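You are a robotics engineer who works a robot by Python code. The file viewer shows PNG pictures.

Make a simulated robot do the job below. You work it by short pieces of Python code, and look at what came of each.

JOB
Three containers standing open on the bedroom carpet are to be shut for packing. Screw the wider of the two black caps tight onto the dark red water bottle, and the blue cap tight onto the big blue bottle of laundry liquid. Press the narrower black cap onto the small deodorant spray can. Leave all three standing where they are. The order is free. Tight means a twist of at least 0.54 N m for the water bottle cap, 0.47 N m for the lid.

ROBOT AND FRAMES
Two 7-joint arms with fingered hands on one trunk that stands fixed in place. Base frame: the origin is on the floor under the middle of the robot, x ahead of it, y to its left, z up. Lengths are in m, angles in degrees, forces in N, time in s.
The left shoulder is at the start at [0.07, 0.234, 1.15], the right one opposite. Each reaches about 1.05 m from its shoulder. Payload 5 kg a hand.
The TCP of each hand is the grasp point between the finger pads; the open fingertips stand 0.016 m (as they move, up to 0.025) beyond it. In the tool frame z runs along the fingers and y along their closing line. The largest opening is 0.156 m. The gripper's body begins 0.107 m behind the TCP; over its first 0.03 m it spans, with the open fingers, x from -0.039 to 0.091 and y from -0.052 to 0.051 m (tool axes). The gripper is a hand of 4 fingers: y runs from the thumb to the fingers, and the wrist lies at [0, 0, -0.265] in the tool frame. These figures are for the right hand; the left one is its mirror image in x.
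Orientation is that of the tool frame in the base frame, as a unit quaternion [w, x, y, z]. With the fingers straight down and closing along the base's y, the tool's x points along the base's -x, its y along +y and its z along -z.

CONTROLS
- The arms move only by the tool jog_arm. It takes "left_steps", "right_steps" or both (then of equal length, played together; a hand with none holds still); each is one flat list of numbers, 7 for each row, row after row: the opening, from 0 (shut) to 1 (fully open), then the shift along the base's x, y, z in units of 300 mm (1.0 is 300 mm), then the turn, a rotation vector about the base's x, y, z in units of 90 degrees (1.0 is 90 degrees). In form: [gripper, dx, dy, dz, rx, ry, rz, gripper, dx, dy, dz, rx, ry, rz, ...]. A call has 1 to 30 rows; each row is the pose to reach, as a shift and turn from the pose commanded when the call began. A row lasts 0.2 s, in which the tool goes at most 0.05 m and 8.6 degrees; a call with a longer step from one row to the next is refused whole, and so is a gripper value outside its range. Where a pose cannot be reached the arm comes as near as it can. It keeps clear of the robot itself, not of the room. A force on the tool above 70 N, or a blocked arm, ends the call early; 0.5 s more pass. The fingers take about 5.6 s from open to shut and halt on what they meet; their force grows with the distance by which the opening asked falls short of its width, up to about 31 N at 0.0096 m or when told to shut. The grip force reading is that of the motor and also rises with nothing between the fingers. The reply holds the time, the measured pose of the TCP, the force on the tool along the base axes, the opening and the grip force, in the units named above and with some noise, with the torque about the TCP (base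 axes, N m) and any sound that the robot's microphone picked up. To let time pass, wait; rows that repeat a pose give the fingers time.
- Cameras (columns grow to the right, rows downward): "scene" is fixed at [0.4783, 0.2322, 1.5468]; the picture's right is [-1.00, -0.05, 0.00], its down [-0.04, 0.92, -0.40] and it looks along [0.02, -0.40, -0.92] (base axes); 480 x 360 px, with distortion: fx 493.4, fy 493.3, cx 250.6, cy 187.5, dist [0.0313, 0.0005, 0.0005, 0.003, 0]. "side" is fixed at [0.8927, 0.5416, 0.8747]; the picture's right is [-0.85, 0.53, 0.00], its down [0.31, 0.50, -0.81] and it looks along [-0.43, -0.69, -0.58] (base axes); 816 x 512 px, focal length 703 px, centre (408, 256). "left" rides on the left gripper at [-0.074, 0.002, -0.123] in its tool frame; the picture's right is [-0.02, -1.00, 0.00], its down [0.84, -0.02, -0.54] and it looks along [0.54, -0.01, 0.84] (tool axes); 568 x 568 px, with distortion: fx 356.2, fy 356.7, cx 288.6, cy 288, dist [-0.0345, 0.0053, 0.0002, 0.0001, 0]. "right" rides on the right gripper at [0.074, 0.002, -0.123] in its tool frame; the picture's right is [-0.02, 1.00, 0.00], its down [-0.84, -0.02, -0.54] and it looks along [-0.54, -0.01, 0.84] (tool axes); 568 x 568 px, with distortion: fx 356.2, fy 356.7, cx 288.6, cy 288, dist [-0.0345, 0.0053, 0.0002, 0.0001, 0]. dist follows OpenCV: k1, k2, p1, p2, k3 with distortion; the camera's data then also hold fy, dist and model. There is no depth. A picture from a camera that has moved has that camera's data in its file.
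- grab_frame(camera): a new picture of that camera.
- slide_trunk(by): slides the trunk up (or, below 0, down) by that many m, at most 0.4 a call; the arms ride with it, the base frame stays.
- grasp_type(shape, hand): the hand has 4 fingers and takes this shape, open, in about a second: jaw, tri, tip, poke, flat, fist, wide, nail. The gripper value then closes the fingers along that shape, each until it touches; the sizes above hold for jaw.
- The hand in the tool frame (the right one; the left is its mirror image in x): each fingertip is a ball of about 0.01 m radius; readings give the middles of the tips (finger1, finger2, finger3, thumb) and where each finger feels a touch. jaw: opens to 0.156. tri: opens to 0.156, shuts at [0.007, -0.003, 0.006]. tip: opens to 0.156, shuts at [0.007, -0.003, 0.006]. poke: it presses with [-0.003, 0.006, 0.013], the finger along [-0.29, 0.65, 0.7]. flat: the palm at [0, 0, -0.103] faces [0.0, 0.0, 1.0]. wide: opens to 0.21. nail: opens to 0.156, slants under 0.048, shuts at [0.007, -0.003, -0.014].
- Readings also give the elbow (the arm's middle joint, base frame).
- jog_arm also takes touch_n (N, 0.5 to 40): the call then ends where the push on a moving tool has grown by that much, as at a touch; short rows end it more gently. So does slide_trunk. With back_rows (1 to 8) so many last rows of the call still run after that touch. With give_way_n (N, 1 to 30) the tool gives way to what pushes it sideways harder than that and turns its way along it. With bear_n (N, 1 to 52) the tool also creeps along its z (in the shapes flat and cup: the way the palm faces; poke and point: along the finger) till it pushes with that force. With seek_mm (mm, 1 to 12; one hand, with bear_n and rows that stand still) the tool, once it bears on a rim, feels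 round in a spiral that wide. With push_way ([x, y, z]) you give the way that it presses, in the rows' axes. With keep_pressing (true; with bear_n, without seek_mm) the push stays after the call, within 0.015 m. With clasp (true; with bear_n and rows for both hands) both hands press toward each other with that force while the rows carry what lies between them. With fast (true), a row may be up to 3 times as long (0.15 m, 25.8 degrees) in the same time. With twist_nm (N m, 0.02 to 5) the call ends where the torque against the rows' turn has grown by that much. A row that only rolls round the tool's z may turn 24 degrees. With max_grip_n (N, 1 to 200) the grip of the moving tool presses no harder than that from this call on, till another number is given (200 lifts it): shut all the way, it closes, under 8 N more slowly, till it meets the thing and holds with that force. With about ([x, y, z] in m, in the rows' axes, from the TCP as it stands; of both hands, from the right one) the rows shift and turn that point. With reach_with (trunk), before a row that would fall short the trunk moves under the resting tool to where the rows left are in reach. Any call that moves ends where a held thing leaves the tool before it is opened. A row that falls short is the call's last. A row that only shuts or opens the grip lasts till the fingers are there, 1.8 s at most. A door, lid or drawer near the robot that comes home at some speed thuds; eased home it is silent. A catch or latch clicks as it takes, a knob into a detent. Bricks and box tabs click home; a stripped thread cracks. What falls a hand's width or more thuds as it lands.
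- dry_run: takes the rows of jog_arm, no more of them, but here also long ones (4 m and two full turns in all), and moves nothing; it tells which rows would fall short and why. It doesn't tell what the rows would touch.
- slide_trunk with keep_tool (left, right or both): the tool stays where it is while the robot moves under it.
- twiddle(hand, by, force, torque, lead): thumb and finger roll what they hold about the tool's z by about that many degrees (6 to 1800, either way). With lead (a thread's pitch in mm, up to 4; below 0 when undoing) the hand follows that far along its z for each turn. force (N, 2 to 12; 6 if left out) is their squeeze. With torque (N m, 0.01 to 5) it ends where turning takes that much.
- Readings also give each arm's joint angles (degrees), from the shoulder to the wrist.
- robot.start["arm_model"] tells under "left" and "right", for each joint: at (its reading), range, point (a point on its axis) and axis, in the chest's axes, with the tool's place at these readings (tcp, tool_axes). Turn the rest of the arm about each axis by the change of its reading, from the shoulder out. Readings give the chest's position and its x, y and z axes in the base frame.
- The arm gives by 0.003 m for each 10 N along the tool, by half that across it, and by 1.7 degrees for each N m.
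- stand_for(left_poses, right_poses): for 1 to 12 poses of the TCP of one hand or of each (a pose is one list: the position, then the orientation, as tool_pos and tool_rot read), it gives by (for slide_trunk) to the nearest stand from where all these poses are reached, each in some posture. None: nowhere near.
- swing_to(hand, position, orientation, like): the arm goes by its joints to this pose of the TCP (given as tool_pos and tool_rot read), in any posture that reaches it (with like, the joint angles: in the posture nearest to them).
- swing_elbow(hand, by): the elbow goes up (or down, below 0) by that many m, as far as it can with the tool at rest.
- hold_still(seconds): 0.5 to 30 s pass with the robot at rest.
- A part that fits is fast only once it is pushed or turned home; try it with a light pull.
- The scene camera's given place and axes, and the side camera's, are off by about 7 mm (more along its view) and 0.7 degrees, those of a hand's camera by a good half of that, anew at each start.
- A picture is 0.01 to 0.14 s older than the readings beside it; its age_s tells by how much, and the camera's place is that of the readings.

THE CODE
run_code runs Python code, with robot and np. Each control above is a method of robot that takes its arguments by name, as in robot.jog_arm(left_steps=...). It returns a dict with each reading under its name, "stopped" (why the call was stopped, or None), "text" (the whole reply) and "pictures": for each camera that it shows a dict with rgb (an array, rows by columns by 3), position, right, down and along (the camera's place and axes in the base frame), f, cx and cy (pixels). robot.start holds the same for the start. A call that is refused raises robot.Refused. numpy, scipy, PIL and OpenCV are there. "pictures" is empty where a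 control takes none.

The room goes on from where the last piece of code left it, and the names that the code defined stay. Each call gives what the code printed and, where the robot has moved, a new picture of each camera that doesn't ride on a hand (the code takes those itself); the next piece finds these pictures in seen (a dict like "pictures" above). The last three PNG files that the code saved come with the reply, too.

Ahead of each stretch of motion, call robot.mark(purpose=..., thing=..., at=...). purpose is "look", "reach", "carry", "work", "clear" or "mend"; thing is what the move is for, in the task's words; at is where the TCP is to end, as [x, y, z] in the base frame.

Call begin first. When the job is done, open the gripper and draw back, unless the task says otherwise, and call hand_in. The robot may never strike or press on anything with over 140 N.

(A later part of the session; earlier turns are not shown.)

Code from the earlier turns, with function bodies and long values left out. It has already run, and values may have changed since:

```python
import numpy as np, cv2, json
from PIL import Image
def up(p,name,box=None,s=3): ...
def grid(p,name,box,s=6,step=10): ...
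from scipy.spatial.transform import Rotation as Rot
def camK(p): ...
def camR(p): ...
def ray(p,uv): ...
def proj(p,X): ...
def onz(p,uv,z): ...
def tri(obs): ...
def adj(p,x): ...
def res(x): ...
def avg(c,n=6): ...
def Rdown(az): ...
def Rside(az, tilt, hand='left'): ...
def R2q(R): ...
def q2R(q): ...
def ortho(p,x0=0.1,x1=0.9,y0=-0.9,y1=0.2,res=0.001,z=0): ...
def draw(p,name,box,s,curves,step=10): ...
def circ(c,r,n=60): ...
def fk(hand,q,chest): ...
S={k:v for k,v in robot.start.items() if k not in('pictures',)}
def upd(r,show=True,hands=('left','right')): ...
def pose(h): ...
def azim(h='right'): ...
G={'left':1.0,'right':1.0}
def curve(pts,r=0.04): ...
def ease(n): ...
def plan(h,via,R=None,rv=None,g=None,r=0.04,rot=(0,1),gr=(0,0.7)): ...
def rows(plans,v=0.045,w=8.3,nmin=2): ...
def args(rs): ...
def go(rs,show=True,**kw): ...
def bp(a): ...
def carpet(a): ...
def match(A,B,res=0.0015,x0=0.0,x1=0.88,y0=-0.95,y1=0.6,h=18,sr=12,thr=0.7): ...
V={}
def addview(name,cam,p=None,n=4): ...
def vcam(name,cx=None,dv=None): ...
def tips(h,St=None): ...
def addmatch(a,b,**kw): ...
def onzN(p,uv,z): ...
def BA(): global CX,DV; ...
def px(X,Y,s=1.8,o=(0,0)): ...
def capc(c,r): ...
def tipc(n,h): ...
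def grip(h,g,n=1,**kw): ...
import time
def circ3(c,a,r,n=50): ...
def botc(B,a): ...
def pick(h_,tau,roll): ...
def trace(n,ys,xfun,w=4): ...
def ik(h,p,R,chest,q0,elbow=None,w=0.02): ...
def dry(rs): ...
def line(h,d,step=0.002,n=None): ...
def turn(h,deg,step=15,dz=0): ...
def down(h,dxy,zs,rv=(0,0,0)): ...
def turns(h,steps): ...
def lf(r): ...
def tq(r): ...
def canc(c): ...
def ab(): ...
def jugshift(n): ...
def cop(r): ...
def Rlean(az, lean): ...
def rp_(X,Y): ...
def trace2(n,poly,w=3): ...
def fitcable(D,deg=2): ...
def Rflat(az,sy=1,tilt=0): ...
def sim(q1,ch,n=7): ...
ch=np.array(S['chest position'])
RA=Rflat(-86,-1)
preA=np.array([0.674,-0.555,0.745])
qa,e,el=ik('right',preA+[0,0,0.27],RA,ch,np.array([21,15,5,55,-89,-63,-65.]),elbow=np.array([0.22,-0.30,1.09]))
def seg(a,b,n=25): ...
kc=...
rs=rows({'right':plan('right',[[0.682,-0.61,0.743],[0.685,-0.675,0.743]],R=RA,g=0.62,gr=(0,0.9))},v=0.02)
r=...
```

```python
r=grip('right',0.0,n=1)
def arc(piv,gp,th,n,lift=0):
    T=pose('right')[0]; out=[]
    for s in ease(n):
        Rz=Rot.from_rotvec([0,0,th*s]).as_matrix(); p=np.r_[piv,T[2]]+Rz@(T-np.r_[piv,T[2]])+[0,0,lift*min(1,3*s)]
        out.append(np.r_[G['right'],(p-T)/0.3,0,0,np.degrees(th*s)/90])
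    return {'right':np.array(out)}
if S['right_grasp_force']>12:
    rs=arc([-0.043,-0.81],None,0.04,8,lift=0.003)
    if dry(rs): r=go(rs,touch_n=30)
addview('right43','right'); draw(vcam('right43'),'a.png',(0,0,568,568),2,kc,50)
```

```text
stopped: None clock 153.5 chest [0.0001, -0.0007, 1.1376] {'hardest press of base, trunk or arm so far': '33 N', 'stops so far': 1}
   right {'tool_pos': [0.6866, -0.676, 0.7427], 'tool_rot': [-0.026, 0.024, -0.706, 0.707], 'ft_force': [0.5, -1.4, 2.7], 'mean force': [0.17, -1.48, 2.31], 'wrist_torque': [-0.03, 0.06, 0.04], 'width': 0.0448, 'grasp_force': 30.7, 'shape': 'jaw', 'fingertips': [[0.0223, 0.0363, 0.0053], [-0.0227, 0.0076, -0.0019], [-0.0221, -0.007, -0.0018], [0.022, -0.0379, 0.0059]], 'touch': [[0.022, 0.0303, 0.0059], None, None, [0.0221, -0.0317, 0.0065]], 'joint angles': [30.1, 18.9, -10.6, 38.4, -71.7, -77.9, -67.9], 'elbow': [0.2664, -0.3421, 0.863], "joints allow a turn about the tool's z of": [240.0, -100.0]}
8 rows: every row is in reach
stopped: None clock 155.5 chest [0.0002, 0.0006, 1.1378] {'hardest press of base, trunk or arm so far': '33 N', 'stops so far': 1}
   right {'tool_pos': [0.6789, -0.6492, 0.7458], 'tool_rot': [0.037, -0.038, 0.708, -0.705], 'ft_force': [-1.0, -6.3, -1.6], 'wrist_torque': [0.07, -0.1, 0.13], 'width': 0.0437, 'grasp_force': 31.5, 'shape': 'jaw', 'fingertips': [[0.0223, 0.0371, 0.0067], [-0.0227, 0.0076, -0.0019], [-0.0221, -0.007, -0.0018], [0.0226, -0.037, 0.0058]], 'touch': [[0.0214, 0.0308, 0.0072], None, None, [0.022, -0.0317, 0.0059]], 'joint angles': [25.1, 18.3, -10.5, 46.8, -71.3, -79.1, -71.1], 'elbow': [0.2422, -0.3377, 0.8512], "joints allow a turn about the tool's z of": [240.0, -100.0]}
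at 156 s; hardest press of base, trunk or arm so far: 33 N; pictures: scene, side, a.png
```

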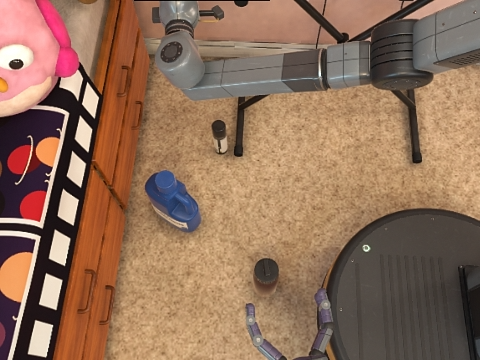

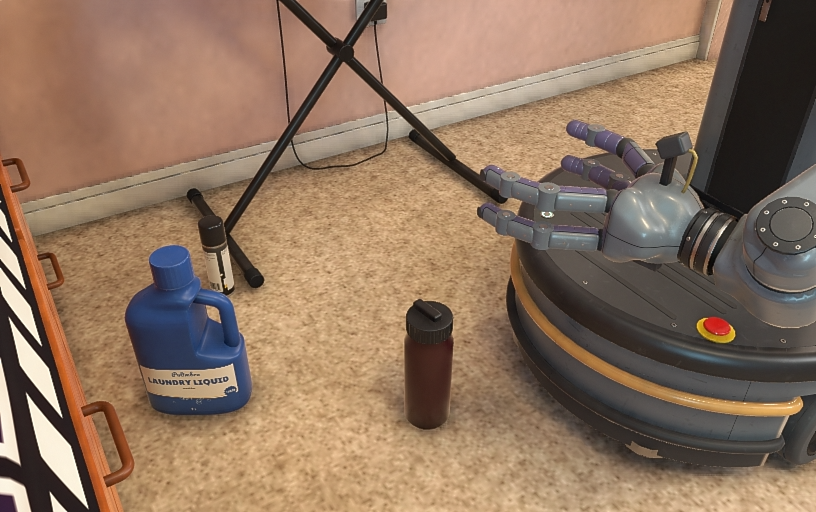

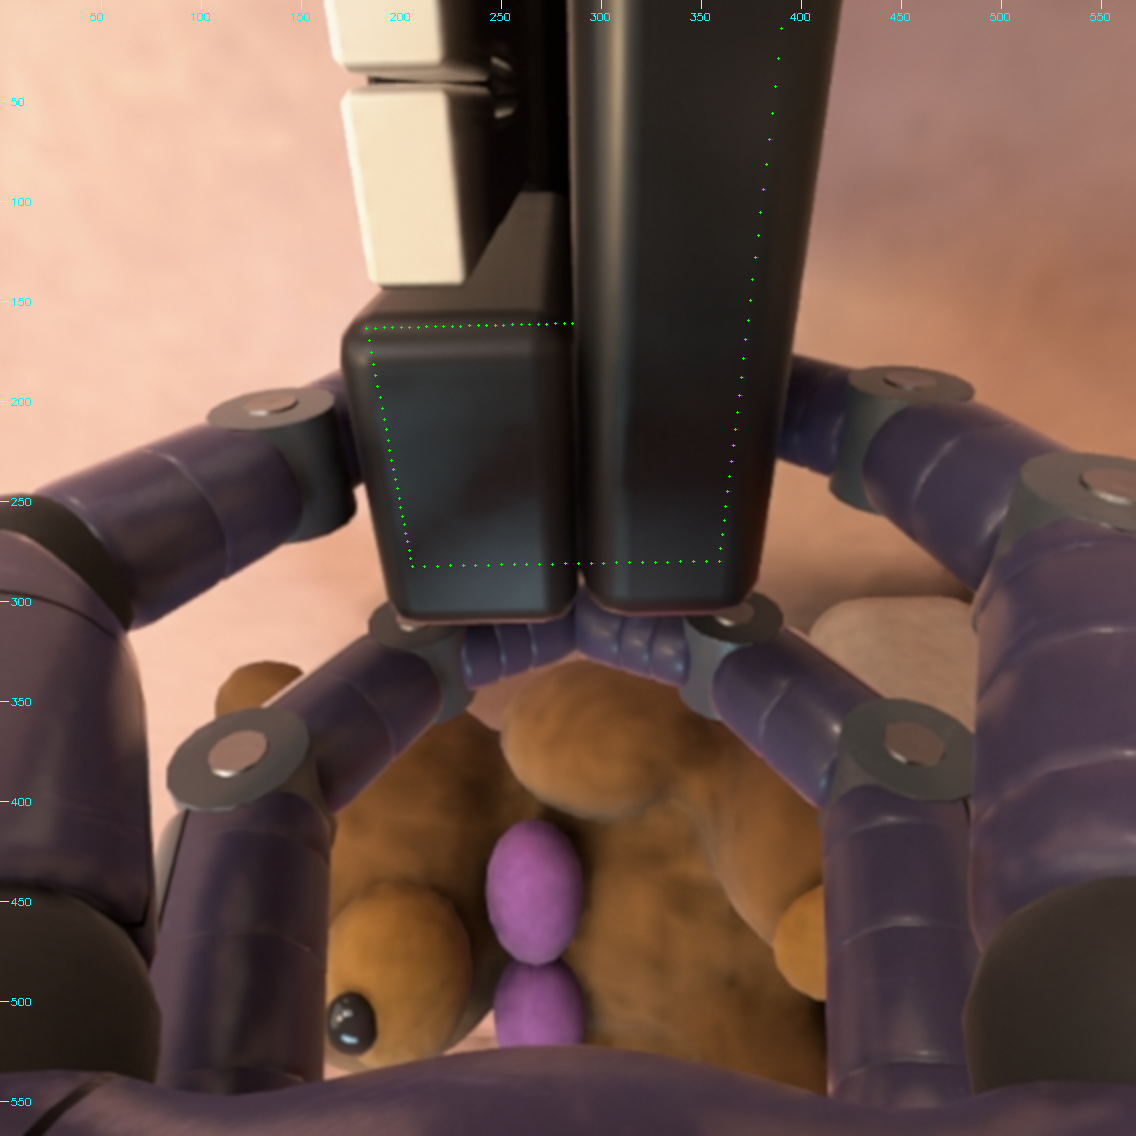

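```python
rs=arc([-0.043,-0.79],None,0.042,7,lift=-0.001)
if dry(rs): r=go(rs,touch_n=25)
if not r['stopped']:
    r=grip('right',0.66,n=1); t=tips('right'); print(t)
    if min(t[2,2],t[3,2])>0.79 and max(t[0,2],t[1,2])<0.697:
        T,R=pose('right'); rs=rows({'right':plan('right',[T-R[:,2]*0.12])},v=0.03)
        if dry(rs): r=go(rs)
for c in('right','side','scene'): addview(c+'44',c)
a=np.hstack([V[n]['p']['rgb'][0:200,240:420] for n in('side','side39','side44')]).astype(np.uint8); Image.fromarray(a).resize((1620,600),Image.BICUBIC).save('a.png')
ch=np.array([0,0,1.37])
RB=Rflat(-97,-1)
for pB,RB_ in[([-0.2,-0.52,0.80],Rflat(-105,-1)),([-0.21,-0.56,0.745],RB)]:
    qb,e,el=ik('right',np.array(pB),RB_,ch,np.array([-50,25,-30,60,-50,-90,10.]),elbow=np.array([-0.17,-0.39,1.17])); print(qb,e,el); sim(qb,ch,9)
```

```text
7 rows: every row is in reach
stopped: None clock 157.4 chest [0.0002, 0.0009, 1.1378] {'hardest press of base, trunk or arm so far': '33 N', 'stops so far': 1}
   right {'tool_pos': [0.6733, -0.6205, 0.7433], 'tool_rot': [0.053, -0.053, 0.706, -0.704], 'ft_force': [1.3, -7.7, 1.7], 'wrist_torque': [-0.02, -0.03, 0.19], 'width': 0.0439, 'grasp_force': 31.3, 'shape': 'jaw', 'fingertips': [[0.0223, 0.0371, 0.0067], [-0.0227, 0.0076, -0.0019], [-0.0221, -0.007, -0.0018], [0.0226, -0.037, 0.0058]], 'touch': [[0.0224, 0.0312, 0.0067], None, None, [0.0228, -0.0306, 0.0069]], 'joint angles': [20.5, 17.8, -10.9, 54.1, -71.5, -79.7, -72.9], 'elbow': [0.2191, -0.3349, 0.8335], "joints allow a turn about the tool's z of": [240.0, -100.0]}
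stopped: None clock 159.5 chest [0.0008, -0.0003, 1.1379] {'hardest press of base, trunk or arm so far': '33 N', 'stops so far': 1}
   right {'tool_pos': [0.6727, -0.6198, 0.7453], 'tool_rot': [0.052, -0.052, 0.707, -0.703], 'ft_force': [0.0, 0.5, -0.4], 'mean force': [0.0, -0.5, 0.26], 'wrist_torque': [0.01, -0.01, 0.0], 'width': 0.1026, 'grasp_force': 0.1, 'shape': 'jaw', 'fingertips': [[0.0223, 0.0608, 0.0068], [-0.0229, 0.0602, 0.0067], [-0.0217, -0.0602, 0.0072], [0.0225, -0.0617, 0.006]], 'joint angles': [20.6, 17.8, -10.9, 53.9, -71.5, -79.9, -72.9], 'elbow': [0.2184, -0.3339, 0.8352], "joints allow a turn about the tool's z of": [240.0, -100.0]}
[[ 0.6516 -0.6295  0.6845]
 [ 0.6963 -0.6227  0.6851]
 [ 0.6952 -0.6241  0.8055]
 [ 0.6513 -0.6294  0.807 ]]
6 rows: every row is in reach
stopped: None clock 161.0 chest [0.0007, -0.0001, 1.1379] {'hardest press of base, trunk or arm so far': '33 N', 'stops so far': 1}
   right {'tool_pos': [0.6536, -0.4974, 0.7452], 'tool_rot': [-0.053, 0.054, -0.704, 0.706], 'ft_force': [-0.5, 1.0, 1.0], 'wrist_torque': [0.04, 0.02, -0.01], 'width': 0.103, 'grasp_force': 0.0, 'shape': 'jaw', 'fingertips': [[0.0223, 0.0608, 0.0068], [-0.0223, 0.0612, 0.0056], [-0.0215, -0.0614, 0.0063], [0.0225, -0.0617, 0.006]], 'joint angles': [16.5, 10.7, -15.4, 62.0, -75.4, -89.9, -76.0], 'elbow': [0.1995, -0.2891, 0.8145], "joints allow a turn about the tool's z of": [240.0, -100.0]}
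[ -60.8616   32.8807  -36.096    83.27    -32.0831 -114.8474    5.3236] 1.4599685850290188e-05 [-0.1841 -0.408   1.1981]
0.0 [ 0.654 -0.498  0.98 ] [ 0.15 -0.99  0.  ] elbow [ 0.199 -0.29   1.047] wrist [ 0.614 -0.236  0.979]
0.12 [ 0.572 -0.507  0.895] [ 0.11 -0.99 -0.04] elbow [ 0.142 -0.306  1.032] wrist [ 0.543 -0.244  0.907]
0.25 [ 0.478 -0.513  0.825] [ 0.07 -0.99 -0.08] elbow [ 0.084 -0.321  1.028] wrist [ 0.461 -0.25   0.847]
0.38 [ 0.374 -0.518  0.771] [ 0.01 -0.99 -0.11] elbow [ 0.027 -0.336  1.035] wrist [ 0.37  -0.255  0.799]
0.5 [ 0.261 -0.52   0.735] [-0.05 -0.99 -0.12] elbow [-0.028 -0.351  1.052] wrist [ 0.273 -0.258  0.767]
0.62 [ 0.144 -0.522  0.719] [-0.11 -0.99 -0.12] elbow [-0.078 -0.365  1.078] wrist [ 0.172 -0.261  0.75 ]
0.75 [ 0.025 -0.522  0.724] [-0.17 -0.98 -0.1 ] elbow [-0.121 -0.38   1.112] wrist [ 0.069 -0.262  0.75 ]
0.88 [-0.091 -0.521  0.751] [-0.22 -0.97 -0.06] elbow [-0.157 -0.394  1.153] wrist [-0.033 -0.264  0.766]
1.0 [-0.2  -0.52  0.8 ] [-0.26 -0.97  0.  ] elbow [-0.184 -0.408  1.198] wrist [-0.132 -0.264  0.8  ]
[ -53.4548   29.3905  -39.7664   64.0359  -37.1302 -105.6157    9.2951] 3.7757094464468136e-06 [-0.1693 -0.3877  1.1613]
0.0 [ 0.654 -0.498  0.98 ] [ 0.15 -0.99  0.  ] elbow [ 0.199 -0.29   1.047] wrist [ 0.614 -0.236  0.979]
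0.12 [ 0.58  -0.504  0.887] [ 0.13 -0.99 -0.04] elbow [ 0.147 -0.303  1.033] wrist [ 0.545 -0.242  0.898]
0.25 [ 0.49  -0.51   0.808] [ 0.1  -0.99 -0.07] elbow [ 0.095 -0.315  1.028] wrist [ 0.463 -0.248  0.827]
0.38 [ 0.386 -0.517  0.745] [ 0.06 -0.99 -0.1 ] elbow [ 0.042 -0.327  1.031] wrist [ 0.369 -0.254  0.77 ]
0.5 [ 0.272 -0.524  0.701] [ 0.02 -0.99 -0.11] elbow [-0.009 -0.34   1.043] wrist [ 0.267 -0.261  0.729]
0.62 [ 0.152 -0.532  0.678] [-0.02 -0.99 -0.1 ] elbow [-0.056 -0.352  1.063] wrist [ 0.158 -0.269  0.705]
0.75 [ 0.028 -0.541  0.677] [-0.07 -0.99 -0.08] elbow [-0.1   -0.364  1.09 ] wrist [ 0.045 -0.277  0.699]
0.88 [-0.094 -0.55   0.7  ] [-0.1  -0.99 -0.05] elbow [-0.138 -0.376  1.123] wrist [-0.068 -0.287  0.712]
1.0 [-0.21  -0.56   0.745] [-0.12 -0.99 -0.  ] elbow [-0.169 -0.388  1.161] wrist [-0.178 -0.297  0.745]
at 161 s; hardest press of base, trunk or arm so far: 33 N; pictures: scene, side, a.png
```

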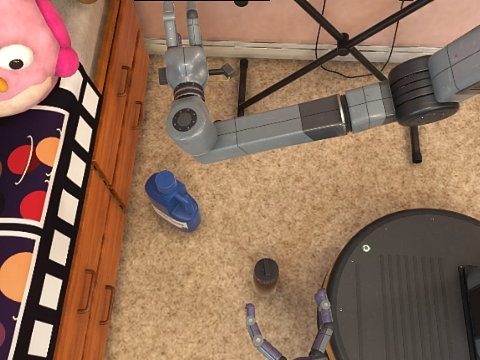

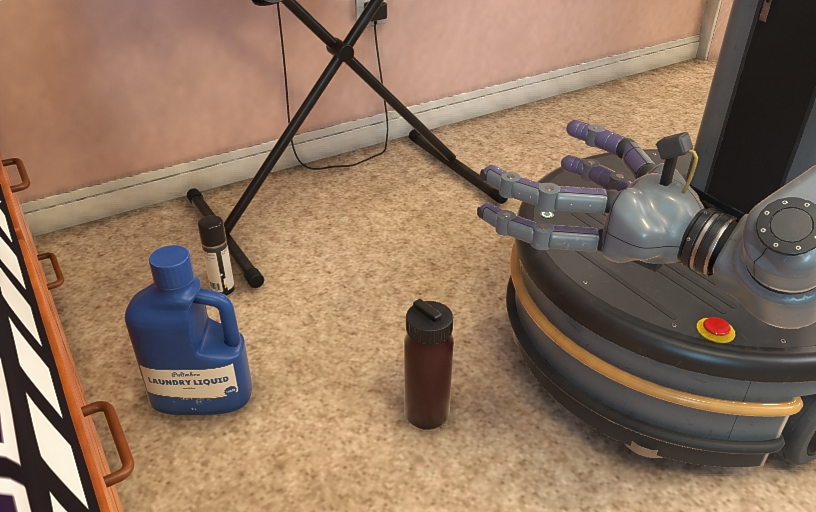

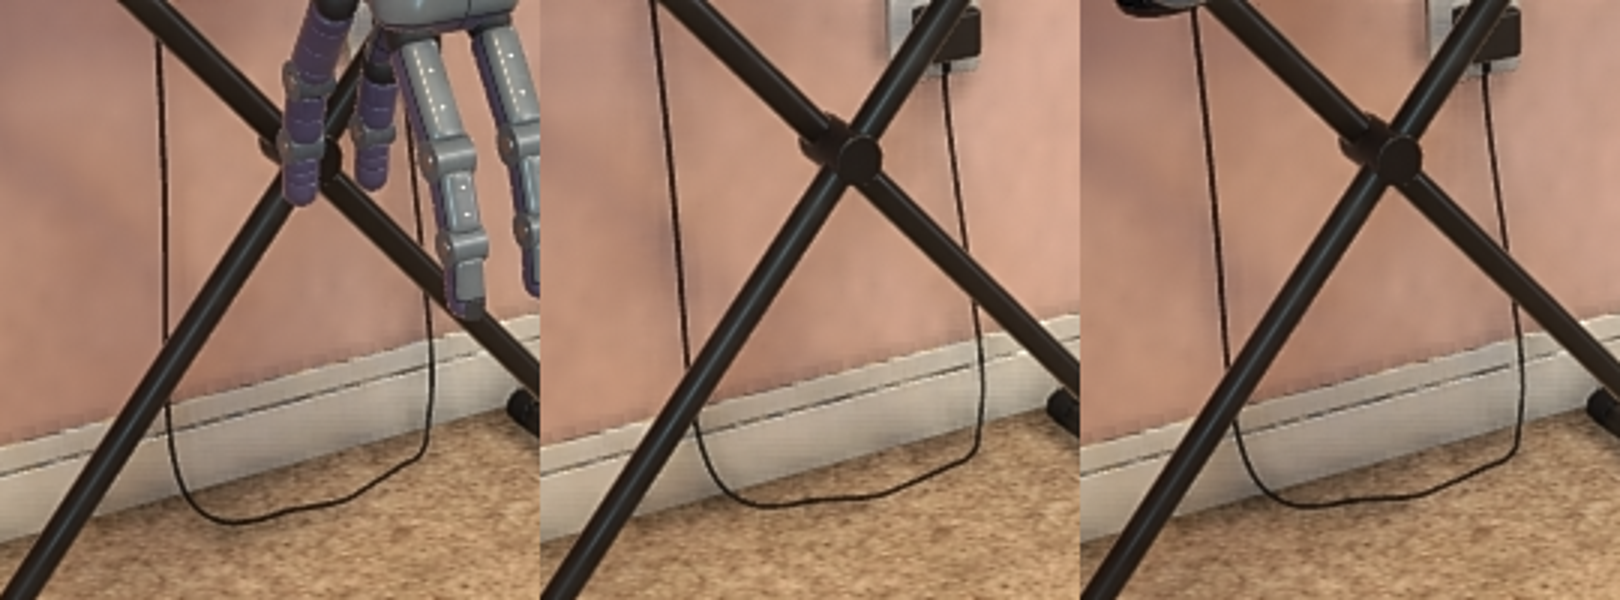

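```python
robot.mark(purpose='mend',thing='keyboard on the stand',at=[-0.236,-0.73,0.743])
r=upd(robot.slide_trunk(by=0.22),show=False)
RB=Rflat(-92,-1)
rs=rows({'right':plan('right',[[0.2,-0.50,0.78],[-0.2,-0.52,0.745],[-0.228,-0.59,0.745]],R=RB,r=0.05)},v=0.045)
if not r['stopped'] and dry(rs):
    r=go(rs)
    addview('right45','right')
    u=np.array([-0.993,-0.12,0]); E=np.array([0.671,-0.588,0])+u*0.92
    def cheek(E): return [(seg(E+[0,0,0.713],E+[0,0,0.773]),(0,255,0)),(seg(E+[0,0,0.773],E-u*0.048+[0,0,0.773]),(0,255,0)),(seg(E+[0,0,0.713],E-u*0.4+[0,0,0.713],90),(0,255,0)),(seg(E-u*0.048+[0,0,0.742],E-u*0.048+[0,0,0.773]),(0,255,0))]
    draw(vcam('right45'),'a.png',(0,0,568,568),2,cheek(E),50)
```

```text
23 rows: every row is in reach
stopped: None clock 169.1 chest [-0.0007, 0.0005, 1.3579] {'hardest press of base, trunk or arm so far': '33 N', 'stops so far': 1}
   right {'tool_pos': [-0.2269, -0.5899, 0.7482], 'tool_rot': [-0.012, 0.012, 0.709, -0.705], 'ft_force': [-0.1, -0.2, 0.0], 'wrist_torque': [-0.01, 0.0, 0.01], 'width': 0.103, 'grasp_force': 0.0, 'shape': 'jaw', 'fingertips': [[0.0223, 0.0608, 0.0068], [-0.0223, 0.0612, 0.0056], [-0.0215, -0.0614, 0.0063], [0.0225, -0.0617, 0.006]], 'joint angles': [-63.0, 13.9, -8.4, 59.6, -71.9, -89.6, 4.5], 'elbow': [-0.2187, -0.3132, 1.1723], "joints allow a turn about the tool's z of": [160.0, -180.0]}
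at 169 s; hardest press of base, trunk or arm so far: 33 N; pictures: scene, side, a.png
```

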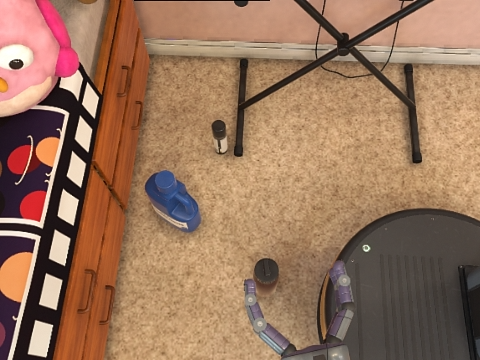

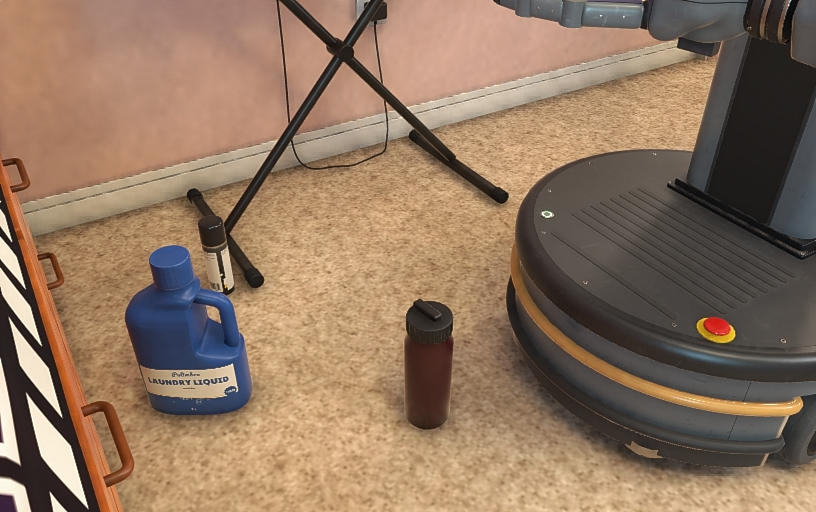

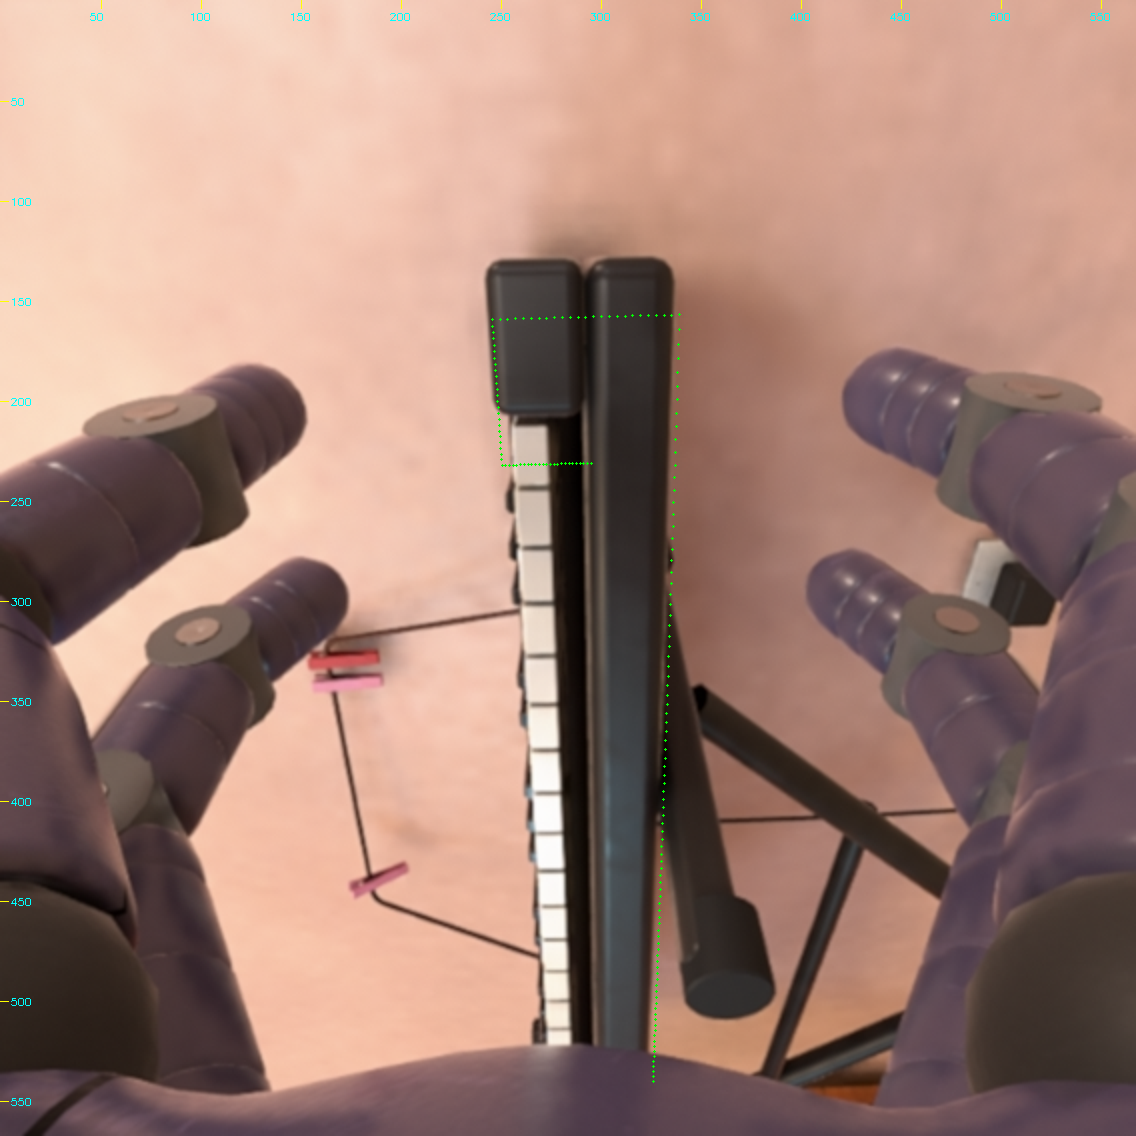

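```python
c45=vcam('right45')
def edgept(c,a,b,th=0.0595):
    o,v1=ray(c,a);_,v2=ray(c,b); v1=v1/np.linalg.norm(v1[:2]);v2=v2/np.linalg.norm(v2[:2]); t=th/(v1[2]-v2[2]); return o+t*(v1+v2)/2
print(edgept(c45,px(486,260,2),px(673,257,2)),edgept(c45,px(494,417,2),px(670,414,2)))
E=np.array([0.671,-0.588,0])+u*0.939; print(E)
tipB=E-u*0.023+np.array([0.12,-0.993,0])*0.04
RB=Rflat(-88,-1); GB=tipB+[0,0,0.7448]-RB@[-0.022,0,0.006]; print(GB)
rs=rows({'right':plan('right',[GB+[0,0.06,0],GB],R=RB,g=0.6)},v=0.022)
if dry(rs):
    r=go(rs); print(tips('right'))
    addview('right46','right'); draw(vcam('right46'),'a.png',(0,0,568,568),2,cheek(E+[0,0,0.0018]),50)
```

```text
[-0.2591 -0.706   0.7447] [-0.2113 -0.695   0.7449]
[-0.2614 -0.7007  0.    ]
[-0.256  -0.7324  0.7448]
9 rows: every row is in reach
stopped: None clock 171.3 chest [-0.0007, 0.0003, 1.3579] {'hardest press of base, trunk or arm so far': '33 N', 'stops so far': 1}
   right {'tool_pos': [-0.2547, -0.7305, 0.7434], 'tool_rot': [-0.013, 0.012, -0.706, 0.708], 'ft_force': [0.4, 0.2, -0.8], 'wrist_torque': [-0.01, 0.01, 0.0], 'width': 0.0945, 'grasp_force': 0.1, 'shape': 'jaw', 'fingertips': [[0.0218, 0.0569, 0.0069], [-0.0217, 0.0568, 0.0062], [-0.0223, -0.0557, 0.0062], [0.0219, -0.0563, 0.006]], 'joint angles': [-55.6, 22.6, -8.4, 38.0, -71.4, -78.1, 17.5], 'elbow': [-0.183, -0.3651, 1.145], "joints allow a turn about the tool's z of": [150.0, -190.0]}
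[[-0.2762 -0.7383  0.6865]
 [-0.2327 -0.7361  0.6866]
 [-0.2323 -0.7358  0.7991]
 [-0.2765 -0.7371  0.7997]]
at 171 s; hardest press of base, trunk or arm so far: 33 N; pictures: scene, side, a.png
```

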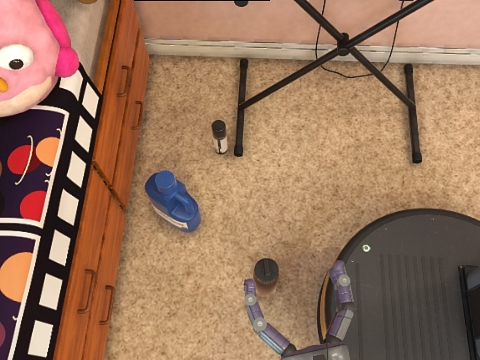

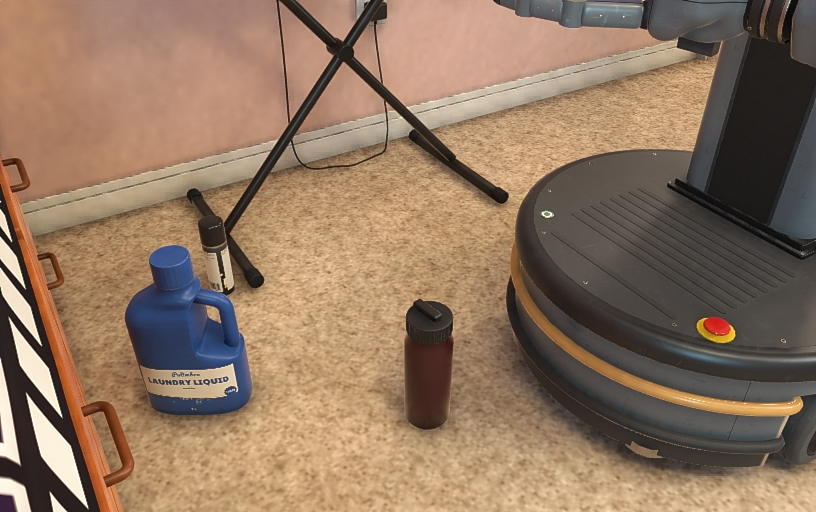

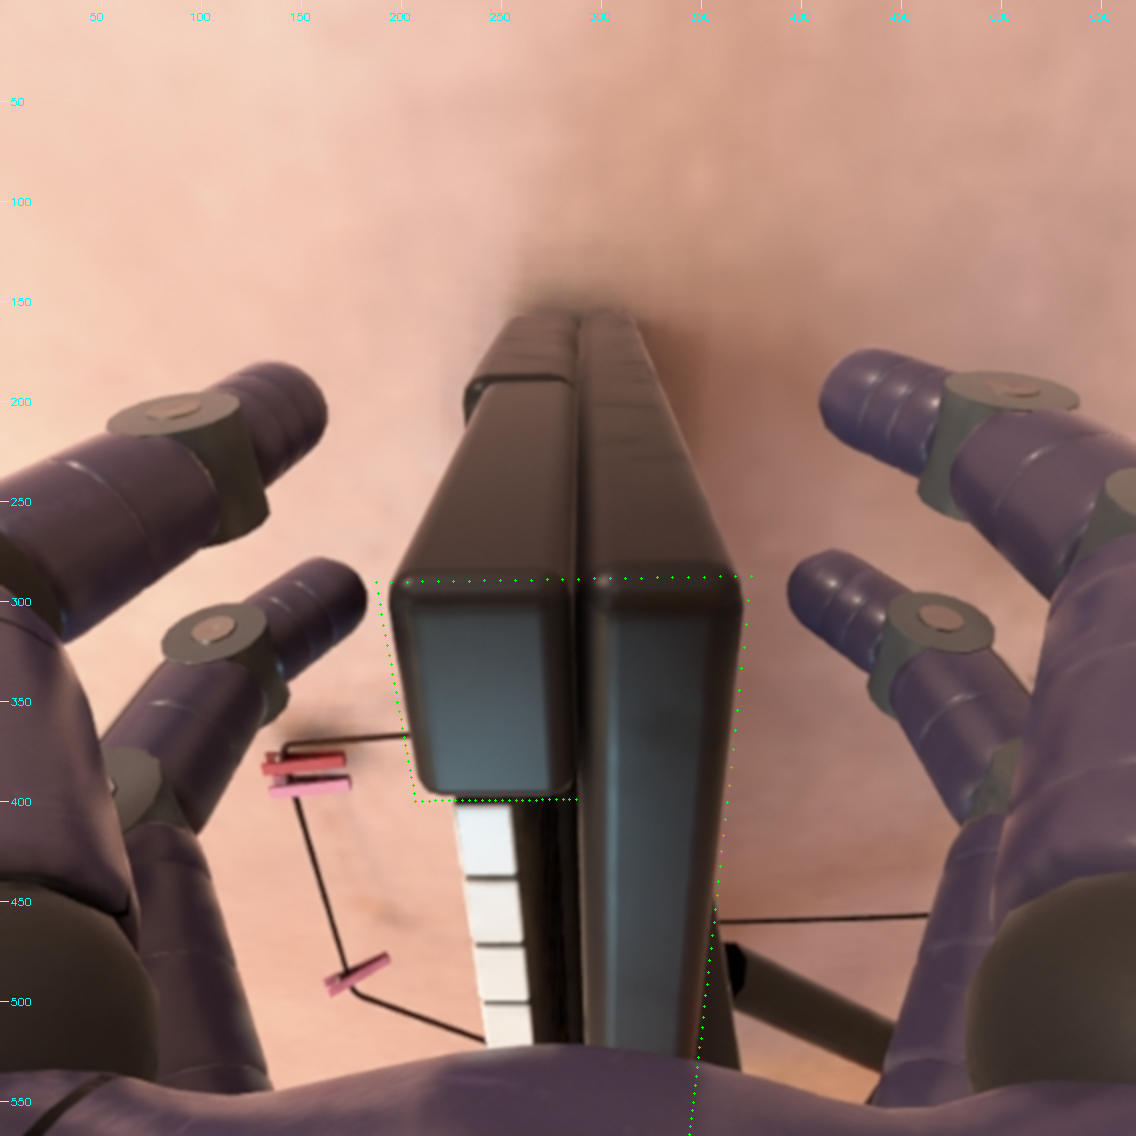

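```python
r=grip('right',0.0,n=3)
print(tips('right'))
if S['right_grasp_force']>20 and S['right_touch'][1] and S['right_touch'][2]:
    rs=arc([0.54,-0.745],None,-0.122,18,lift=0.002)
    if dry(rs): r=go(rs,touch_n=25)
time.sleep(2)
for c in('right','side','scene','left'): addview(c+'47',c)
a=np.hstack([V[n]['p']['rgb'][0:200,240:420] for n in('side5','side39','side47')]).astype(np.uint8); Image.fromarray(a).resize((1620,600),Image.BICUBIC).save('a.png')
up(V['right47']['p'],'b.png',s=1.6)
draw(vcam('left47'),'c.png',(200,0,568,250),4,[(seg([0.69,-0.604,0.714],[-0.25,-0.604,0.714],120),(0,255,0))],50)
```

```text
stopped: None clock 177.2 chest [-0.0007, 0.0003, 1.3579] {'hardest press of base, trunk or arm so far': '33 N', 'stops so far': 1}
   right {'tool_pos': [-0.2548, -0.7305, 0.7431], 'tool_rot': [-0.012, 0.011, -0.706, 0.708], 'ft_force': [-1.2, -0.5, 0.4], 'mean force': [0.02, -0.38, 0.24], 'wrist_torque': [0.04, 0.0, 0.01], 'width': 0.0263, 'grasp_force': 3.2, 'shape': 'jaw', 'fingertips': [[0.0217, 0.006, 0.0038], [-0.022, 0.0371, 0.0068], [-0.0221, -0.0389, 0.0064], [0.022, -0.0093, 0.0027]], 'touch': [None, [-0.0225, 0.0297, 0.0059], [-0.0223, -0.0321, 0.0057], None], 'joint angles': [-55.6, 22.6, -8.4, 38.0, -71.3, -78.1, 17.4], 'elbow': [-0.183, -0.3651, 1.145], "joints allow a turn about the tool's z of": [150.0, -190.0]}
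[[-0.2764 -0.735   0.7371]
 [-0.2325 -0.7367  0.706 ]
 [-0.2326 -0.7361  0.782 ]
 [-0.2767 -0.7339  0.7524]]
at 183 s; hardest press of base, trunk or arm so far: 33 N; pictures: scene, side, a.png, b.png, c.png
```

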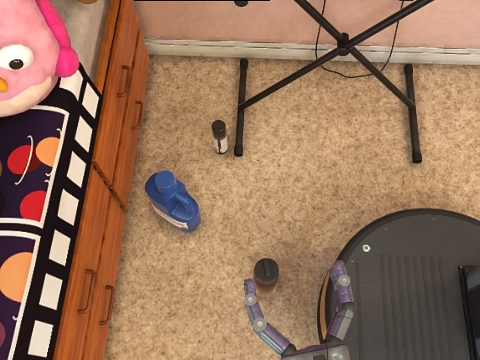

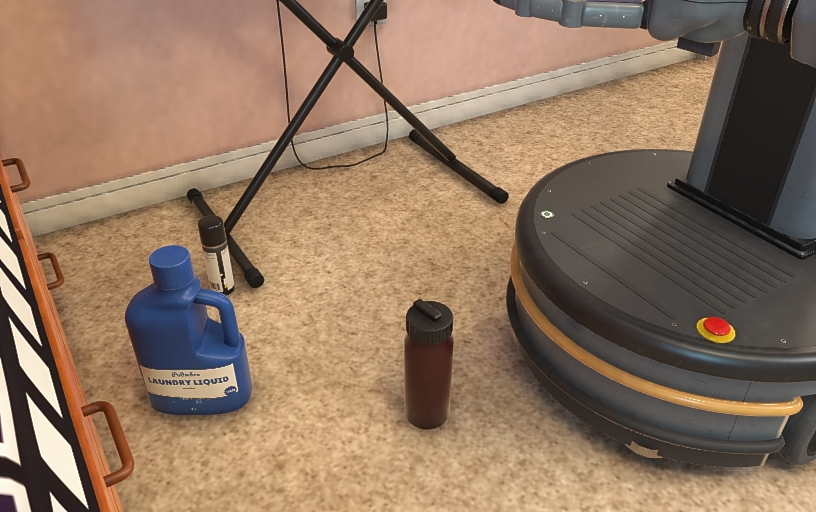

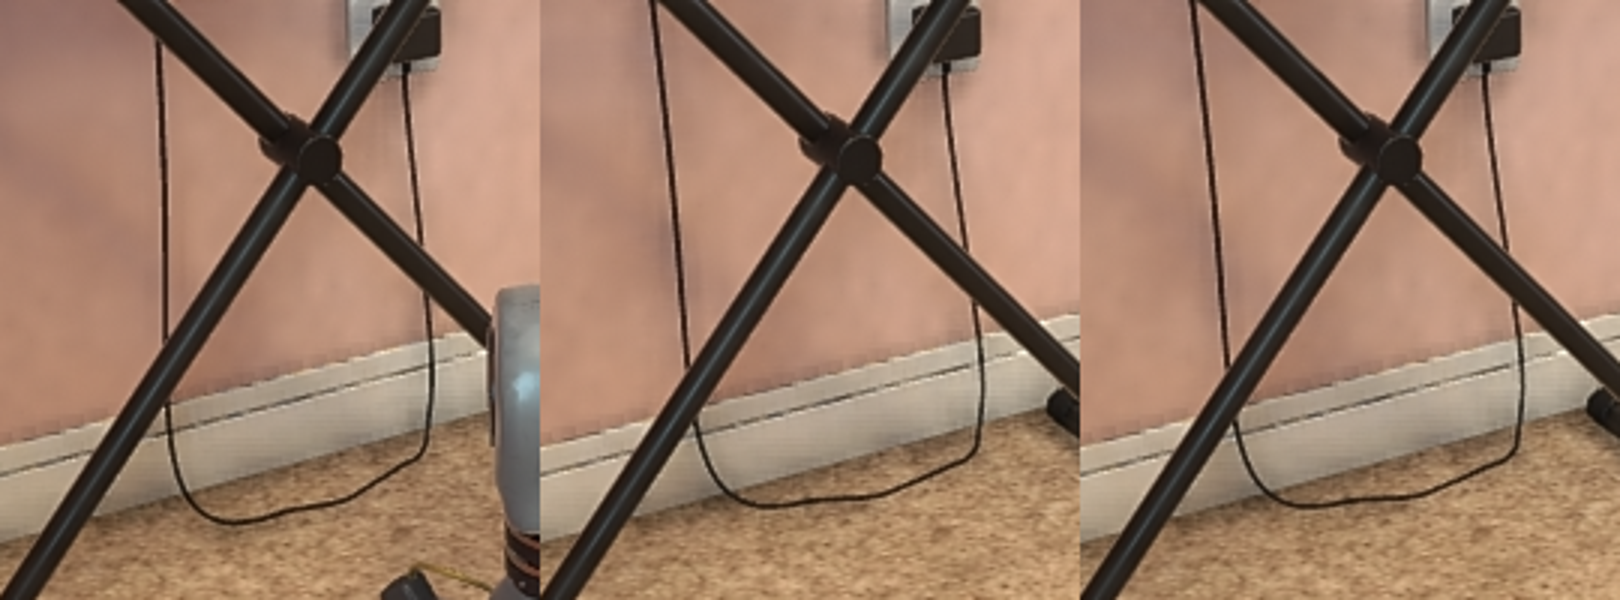

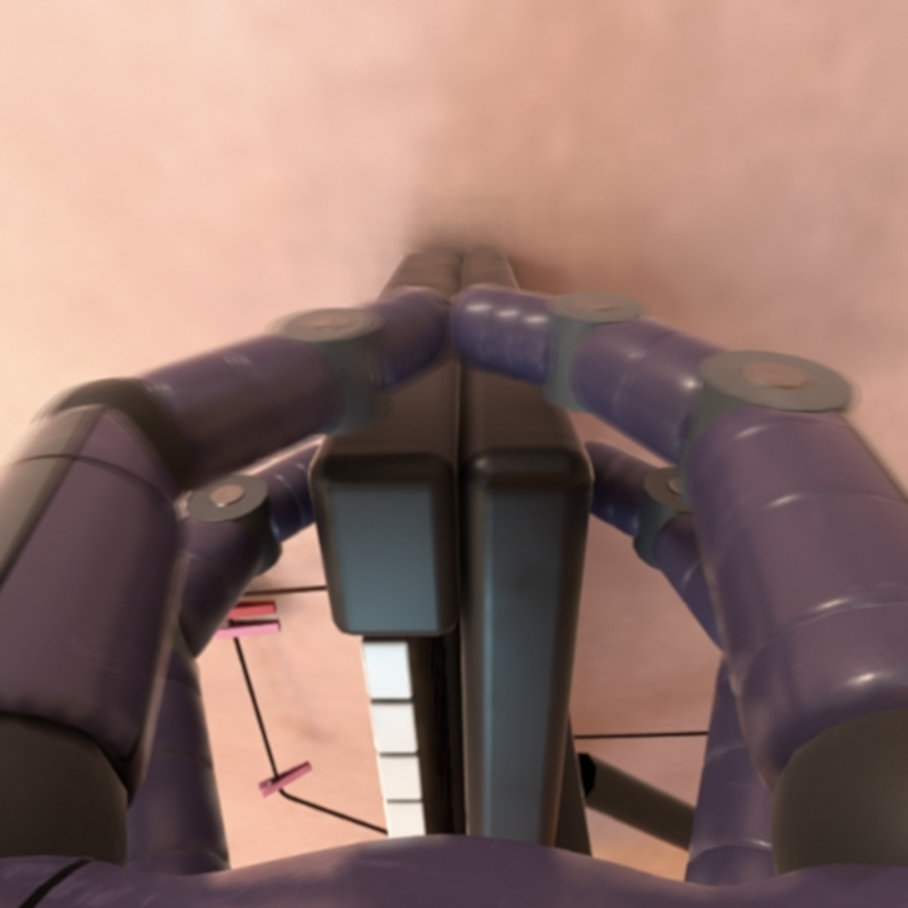

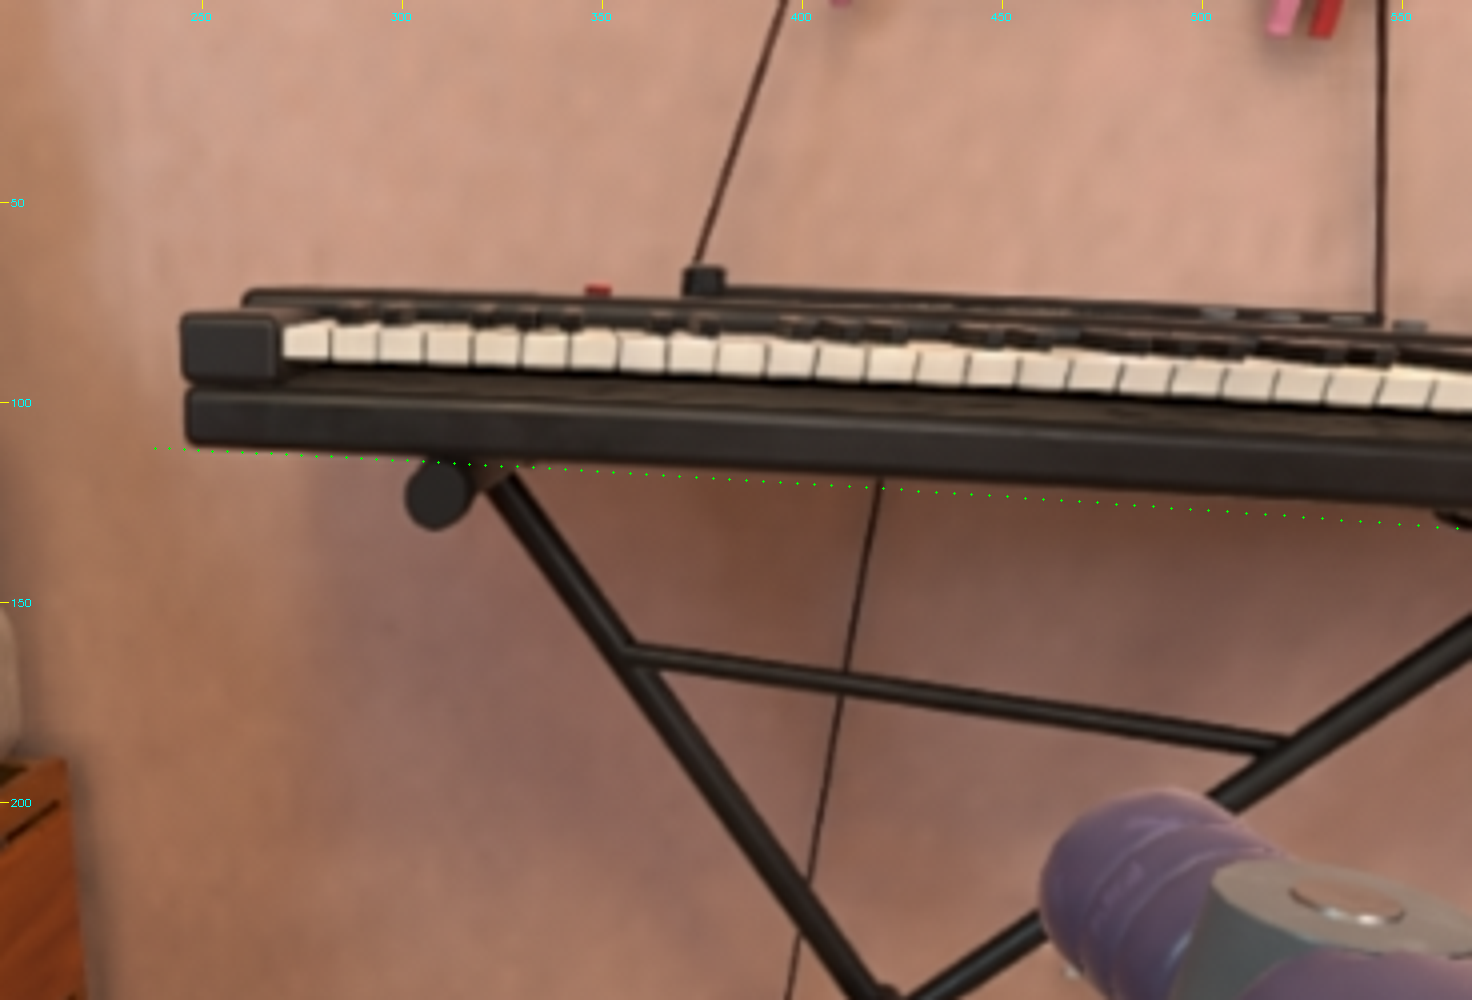

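```python
r=upd(robot.hold_still(seconds=0.5),hands=('right',)); print(tips('right'))
```

```text
stopped: None clock 185.4 chest [-0.0007, 0.0004, 1.3579] {'hardest press of base, trunk or arm so far': '33 N', 'stops so far': 1}
   right {'tool_pos': [-0.2548, -0.7301, 0.7431], 'tool_rot': [-0.012, 0.011, -0.706, 0.708], 'ft_force': [-0.5, 1.2, -0.4], 'mean force': [-0.46, -0.41, -0.23], 'wrist_torque': [0.02, 0.02, -0.01], 'width': 0.0295, 'grasp_force': 7.1, 'shape': 'jaw', 'fingertips': [[0.0218, 0.0075, 0.0029], [-0.022, 0.0371, 0.0068], [-0.022, -0.0394, 0.0059], [0.0217, -0.0117, 0.0034]], 'touch': [None, [-0.0225, 0.0301, 0.0057], [-0.0221, -0.032, 0.0055], None], 'joint angles': [-55.6, 22.6, -8.4, 38.0, -71.4, -78.1, 17.4], 'elbow': [-0.183, -0.3651, 1.145]}
[[-0.2765 -0.7337  0.7356]
 [-0.2325 -0.7363  0.706 ]
 [-0.2327 -0.7352  0.7825]
 [-0.2764 -0.7342  0.7548]]
at 186 s; hardest press of base, trunk or arm so far: 33 N; pictures: scene, side
```

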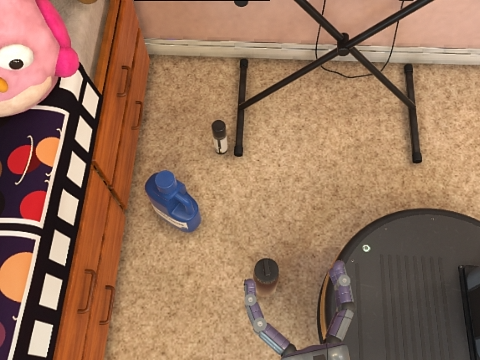

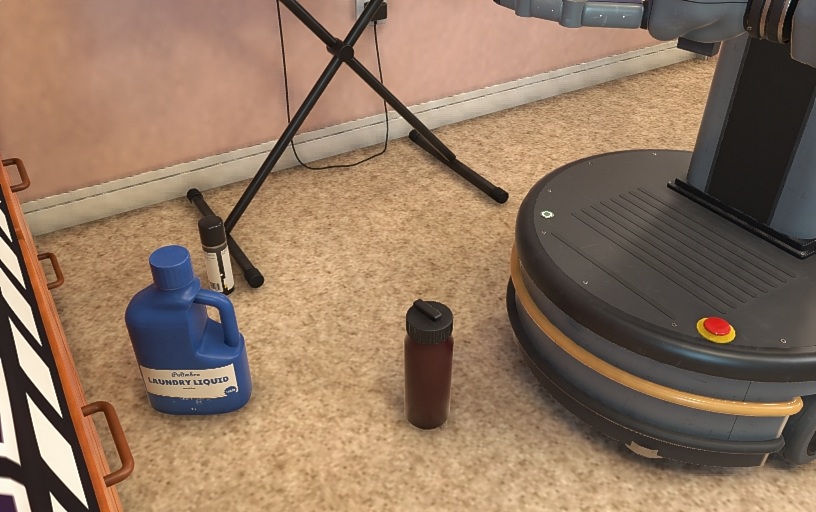

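```python
rs=arc([0.54,-0.745],None,-0.03,7,lift=0); rs['right'][:,3]=0.006/0.3
rs['right']=np.vstack([[0,0,0,0.003/0.3,0,0,0],[0,0,0,0.006/0.3,0,0,0],rs['right']])
if dry(rs): r=go(rs,touch_n=28)
addview('right48','right',n=1); draw(vcam('right48'),'a.png',(0,0,568,568),2,cheek(E+[0,0,0.0018]),50)
```

```text
9 rows: every row is in reach
stopped: None clock 190.0 chest [-0.0004, -0.0014, 1.3574] {'hardest press of base, trunk or arm so far': '33 N', 'stops so far': 1}
   right {'tool_pos': [-0.2567, -0.7107, 0.7482], 'tool_rot': [0.002, 0.002, -0.706, 0.708], 'ft_force': [-1.5, -5.1, -3.9], 'wrist_torque': [-0.08, 0.09, -0.12], 'width': 0.026, 'grasp_force': 13.8, 'shape': 'jaw', 'fingertips': [[0.0212, 0.0046, 0.0024], [-0.0219, 0.0412, 0.0072], [-0.0223, -0.0347, 0.0053], [0.0218, -0.0067, 0.0019]], 'touch': [None, [-0.0218, 0.034, 0.0068], [-0.0219, -0.0276, 0.0053], None], 'joint angles': [-58.7, 21.5, -7.2, 44.3, -69.9, -79.8, 13.5], 'elbow': [-0.1941, -0.3593, 1.1573], "joints allow a turn about the tool's z of": [160.0, -190.0]}
at 190 s; hardest press of base, trunk or arm so far: 33 N; pictures: scene, side, a.png
```

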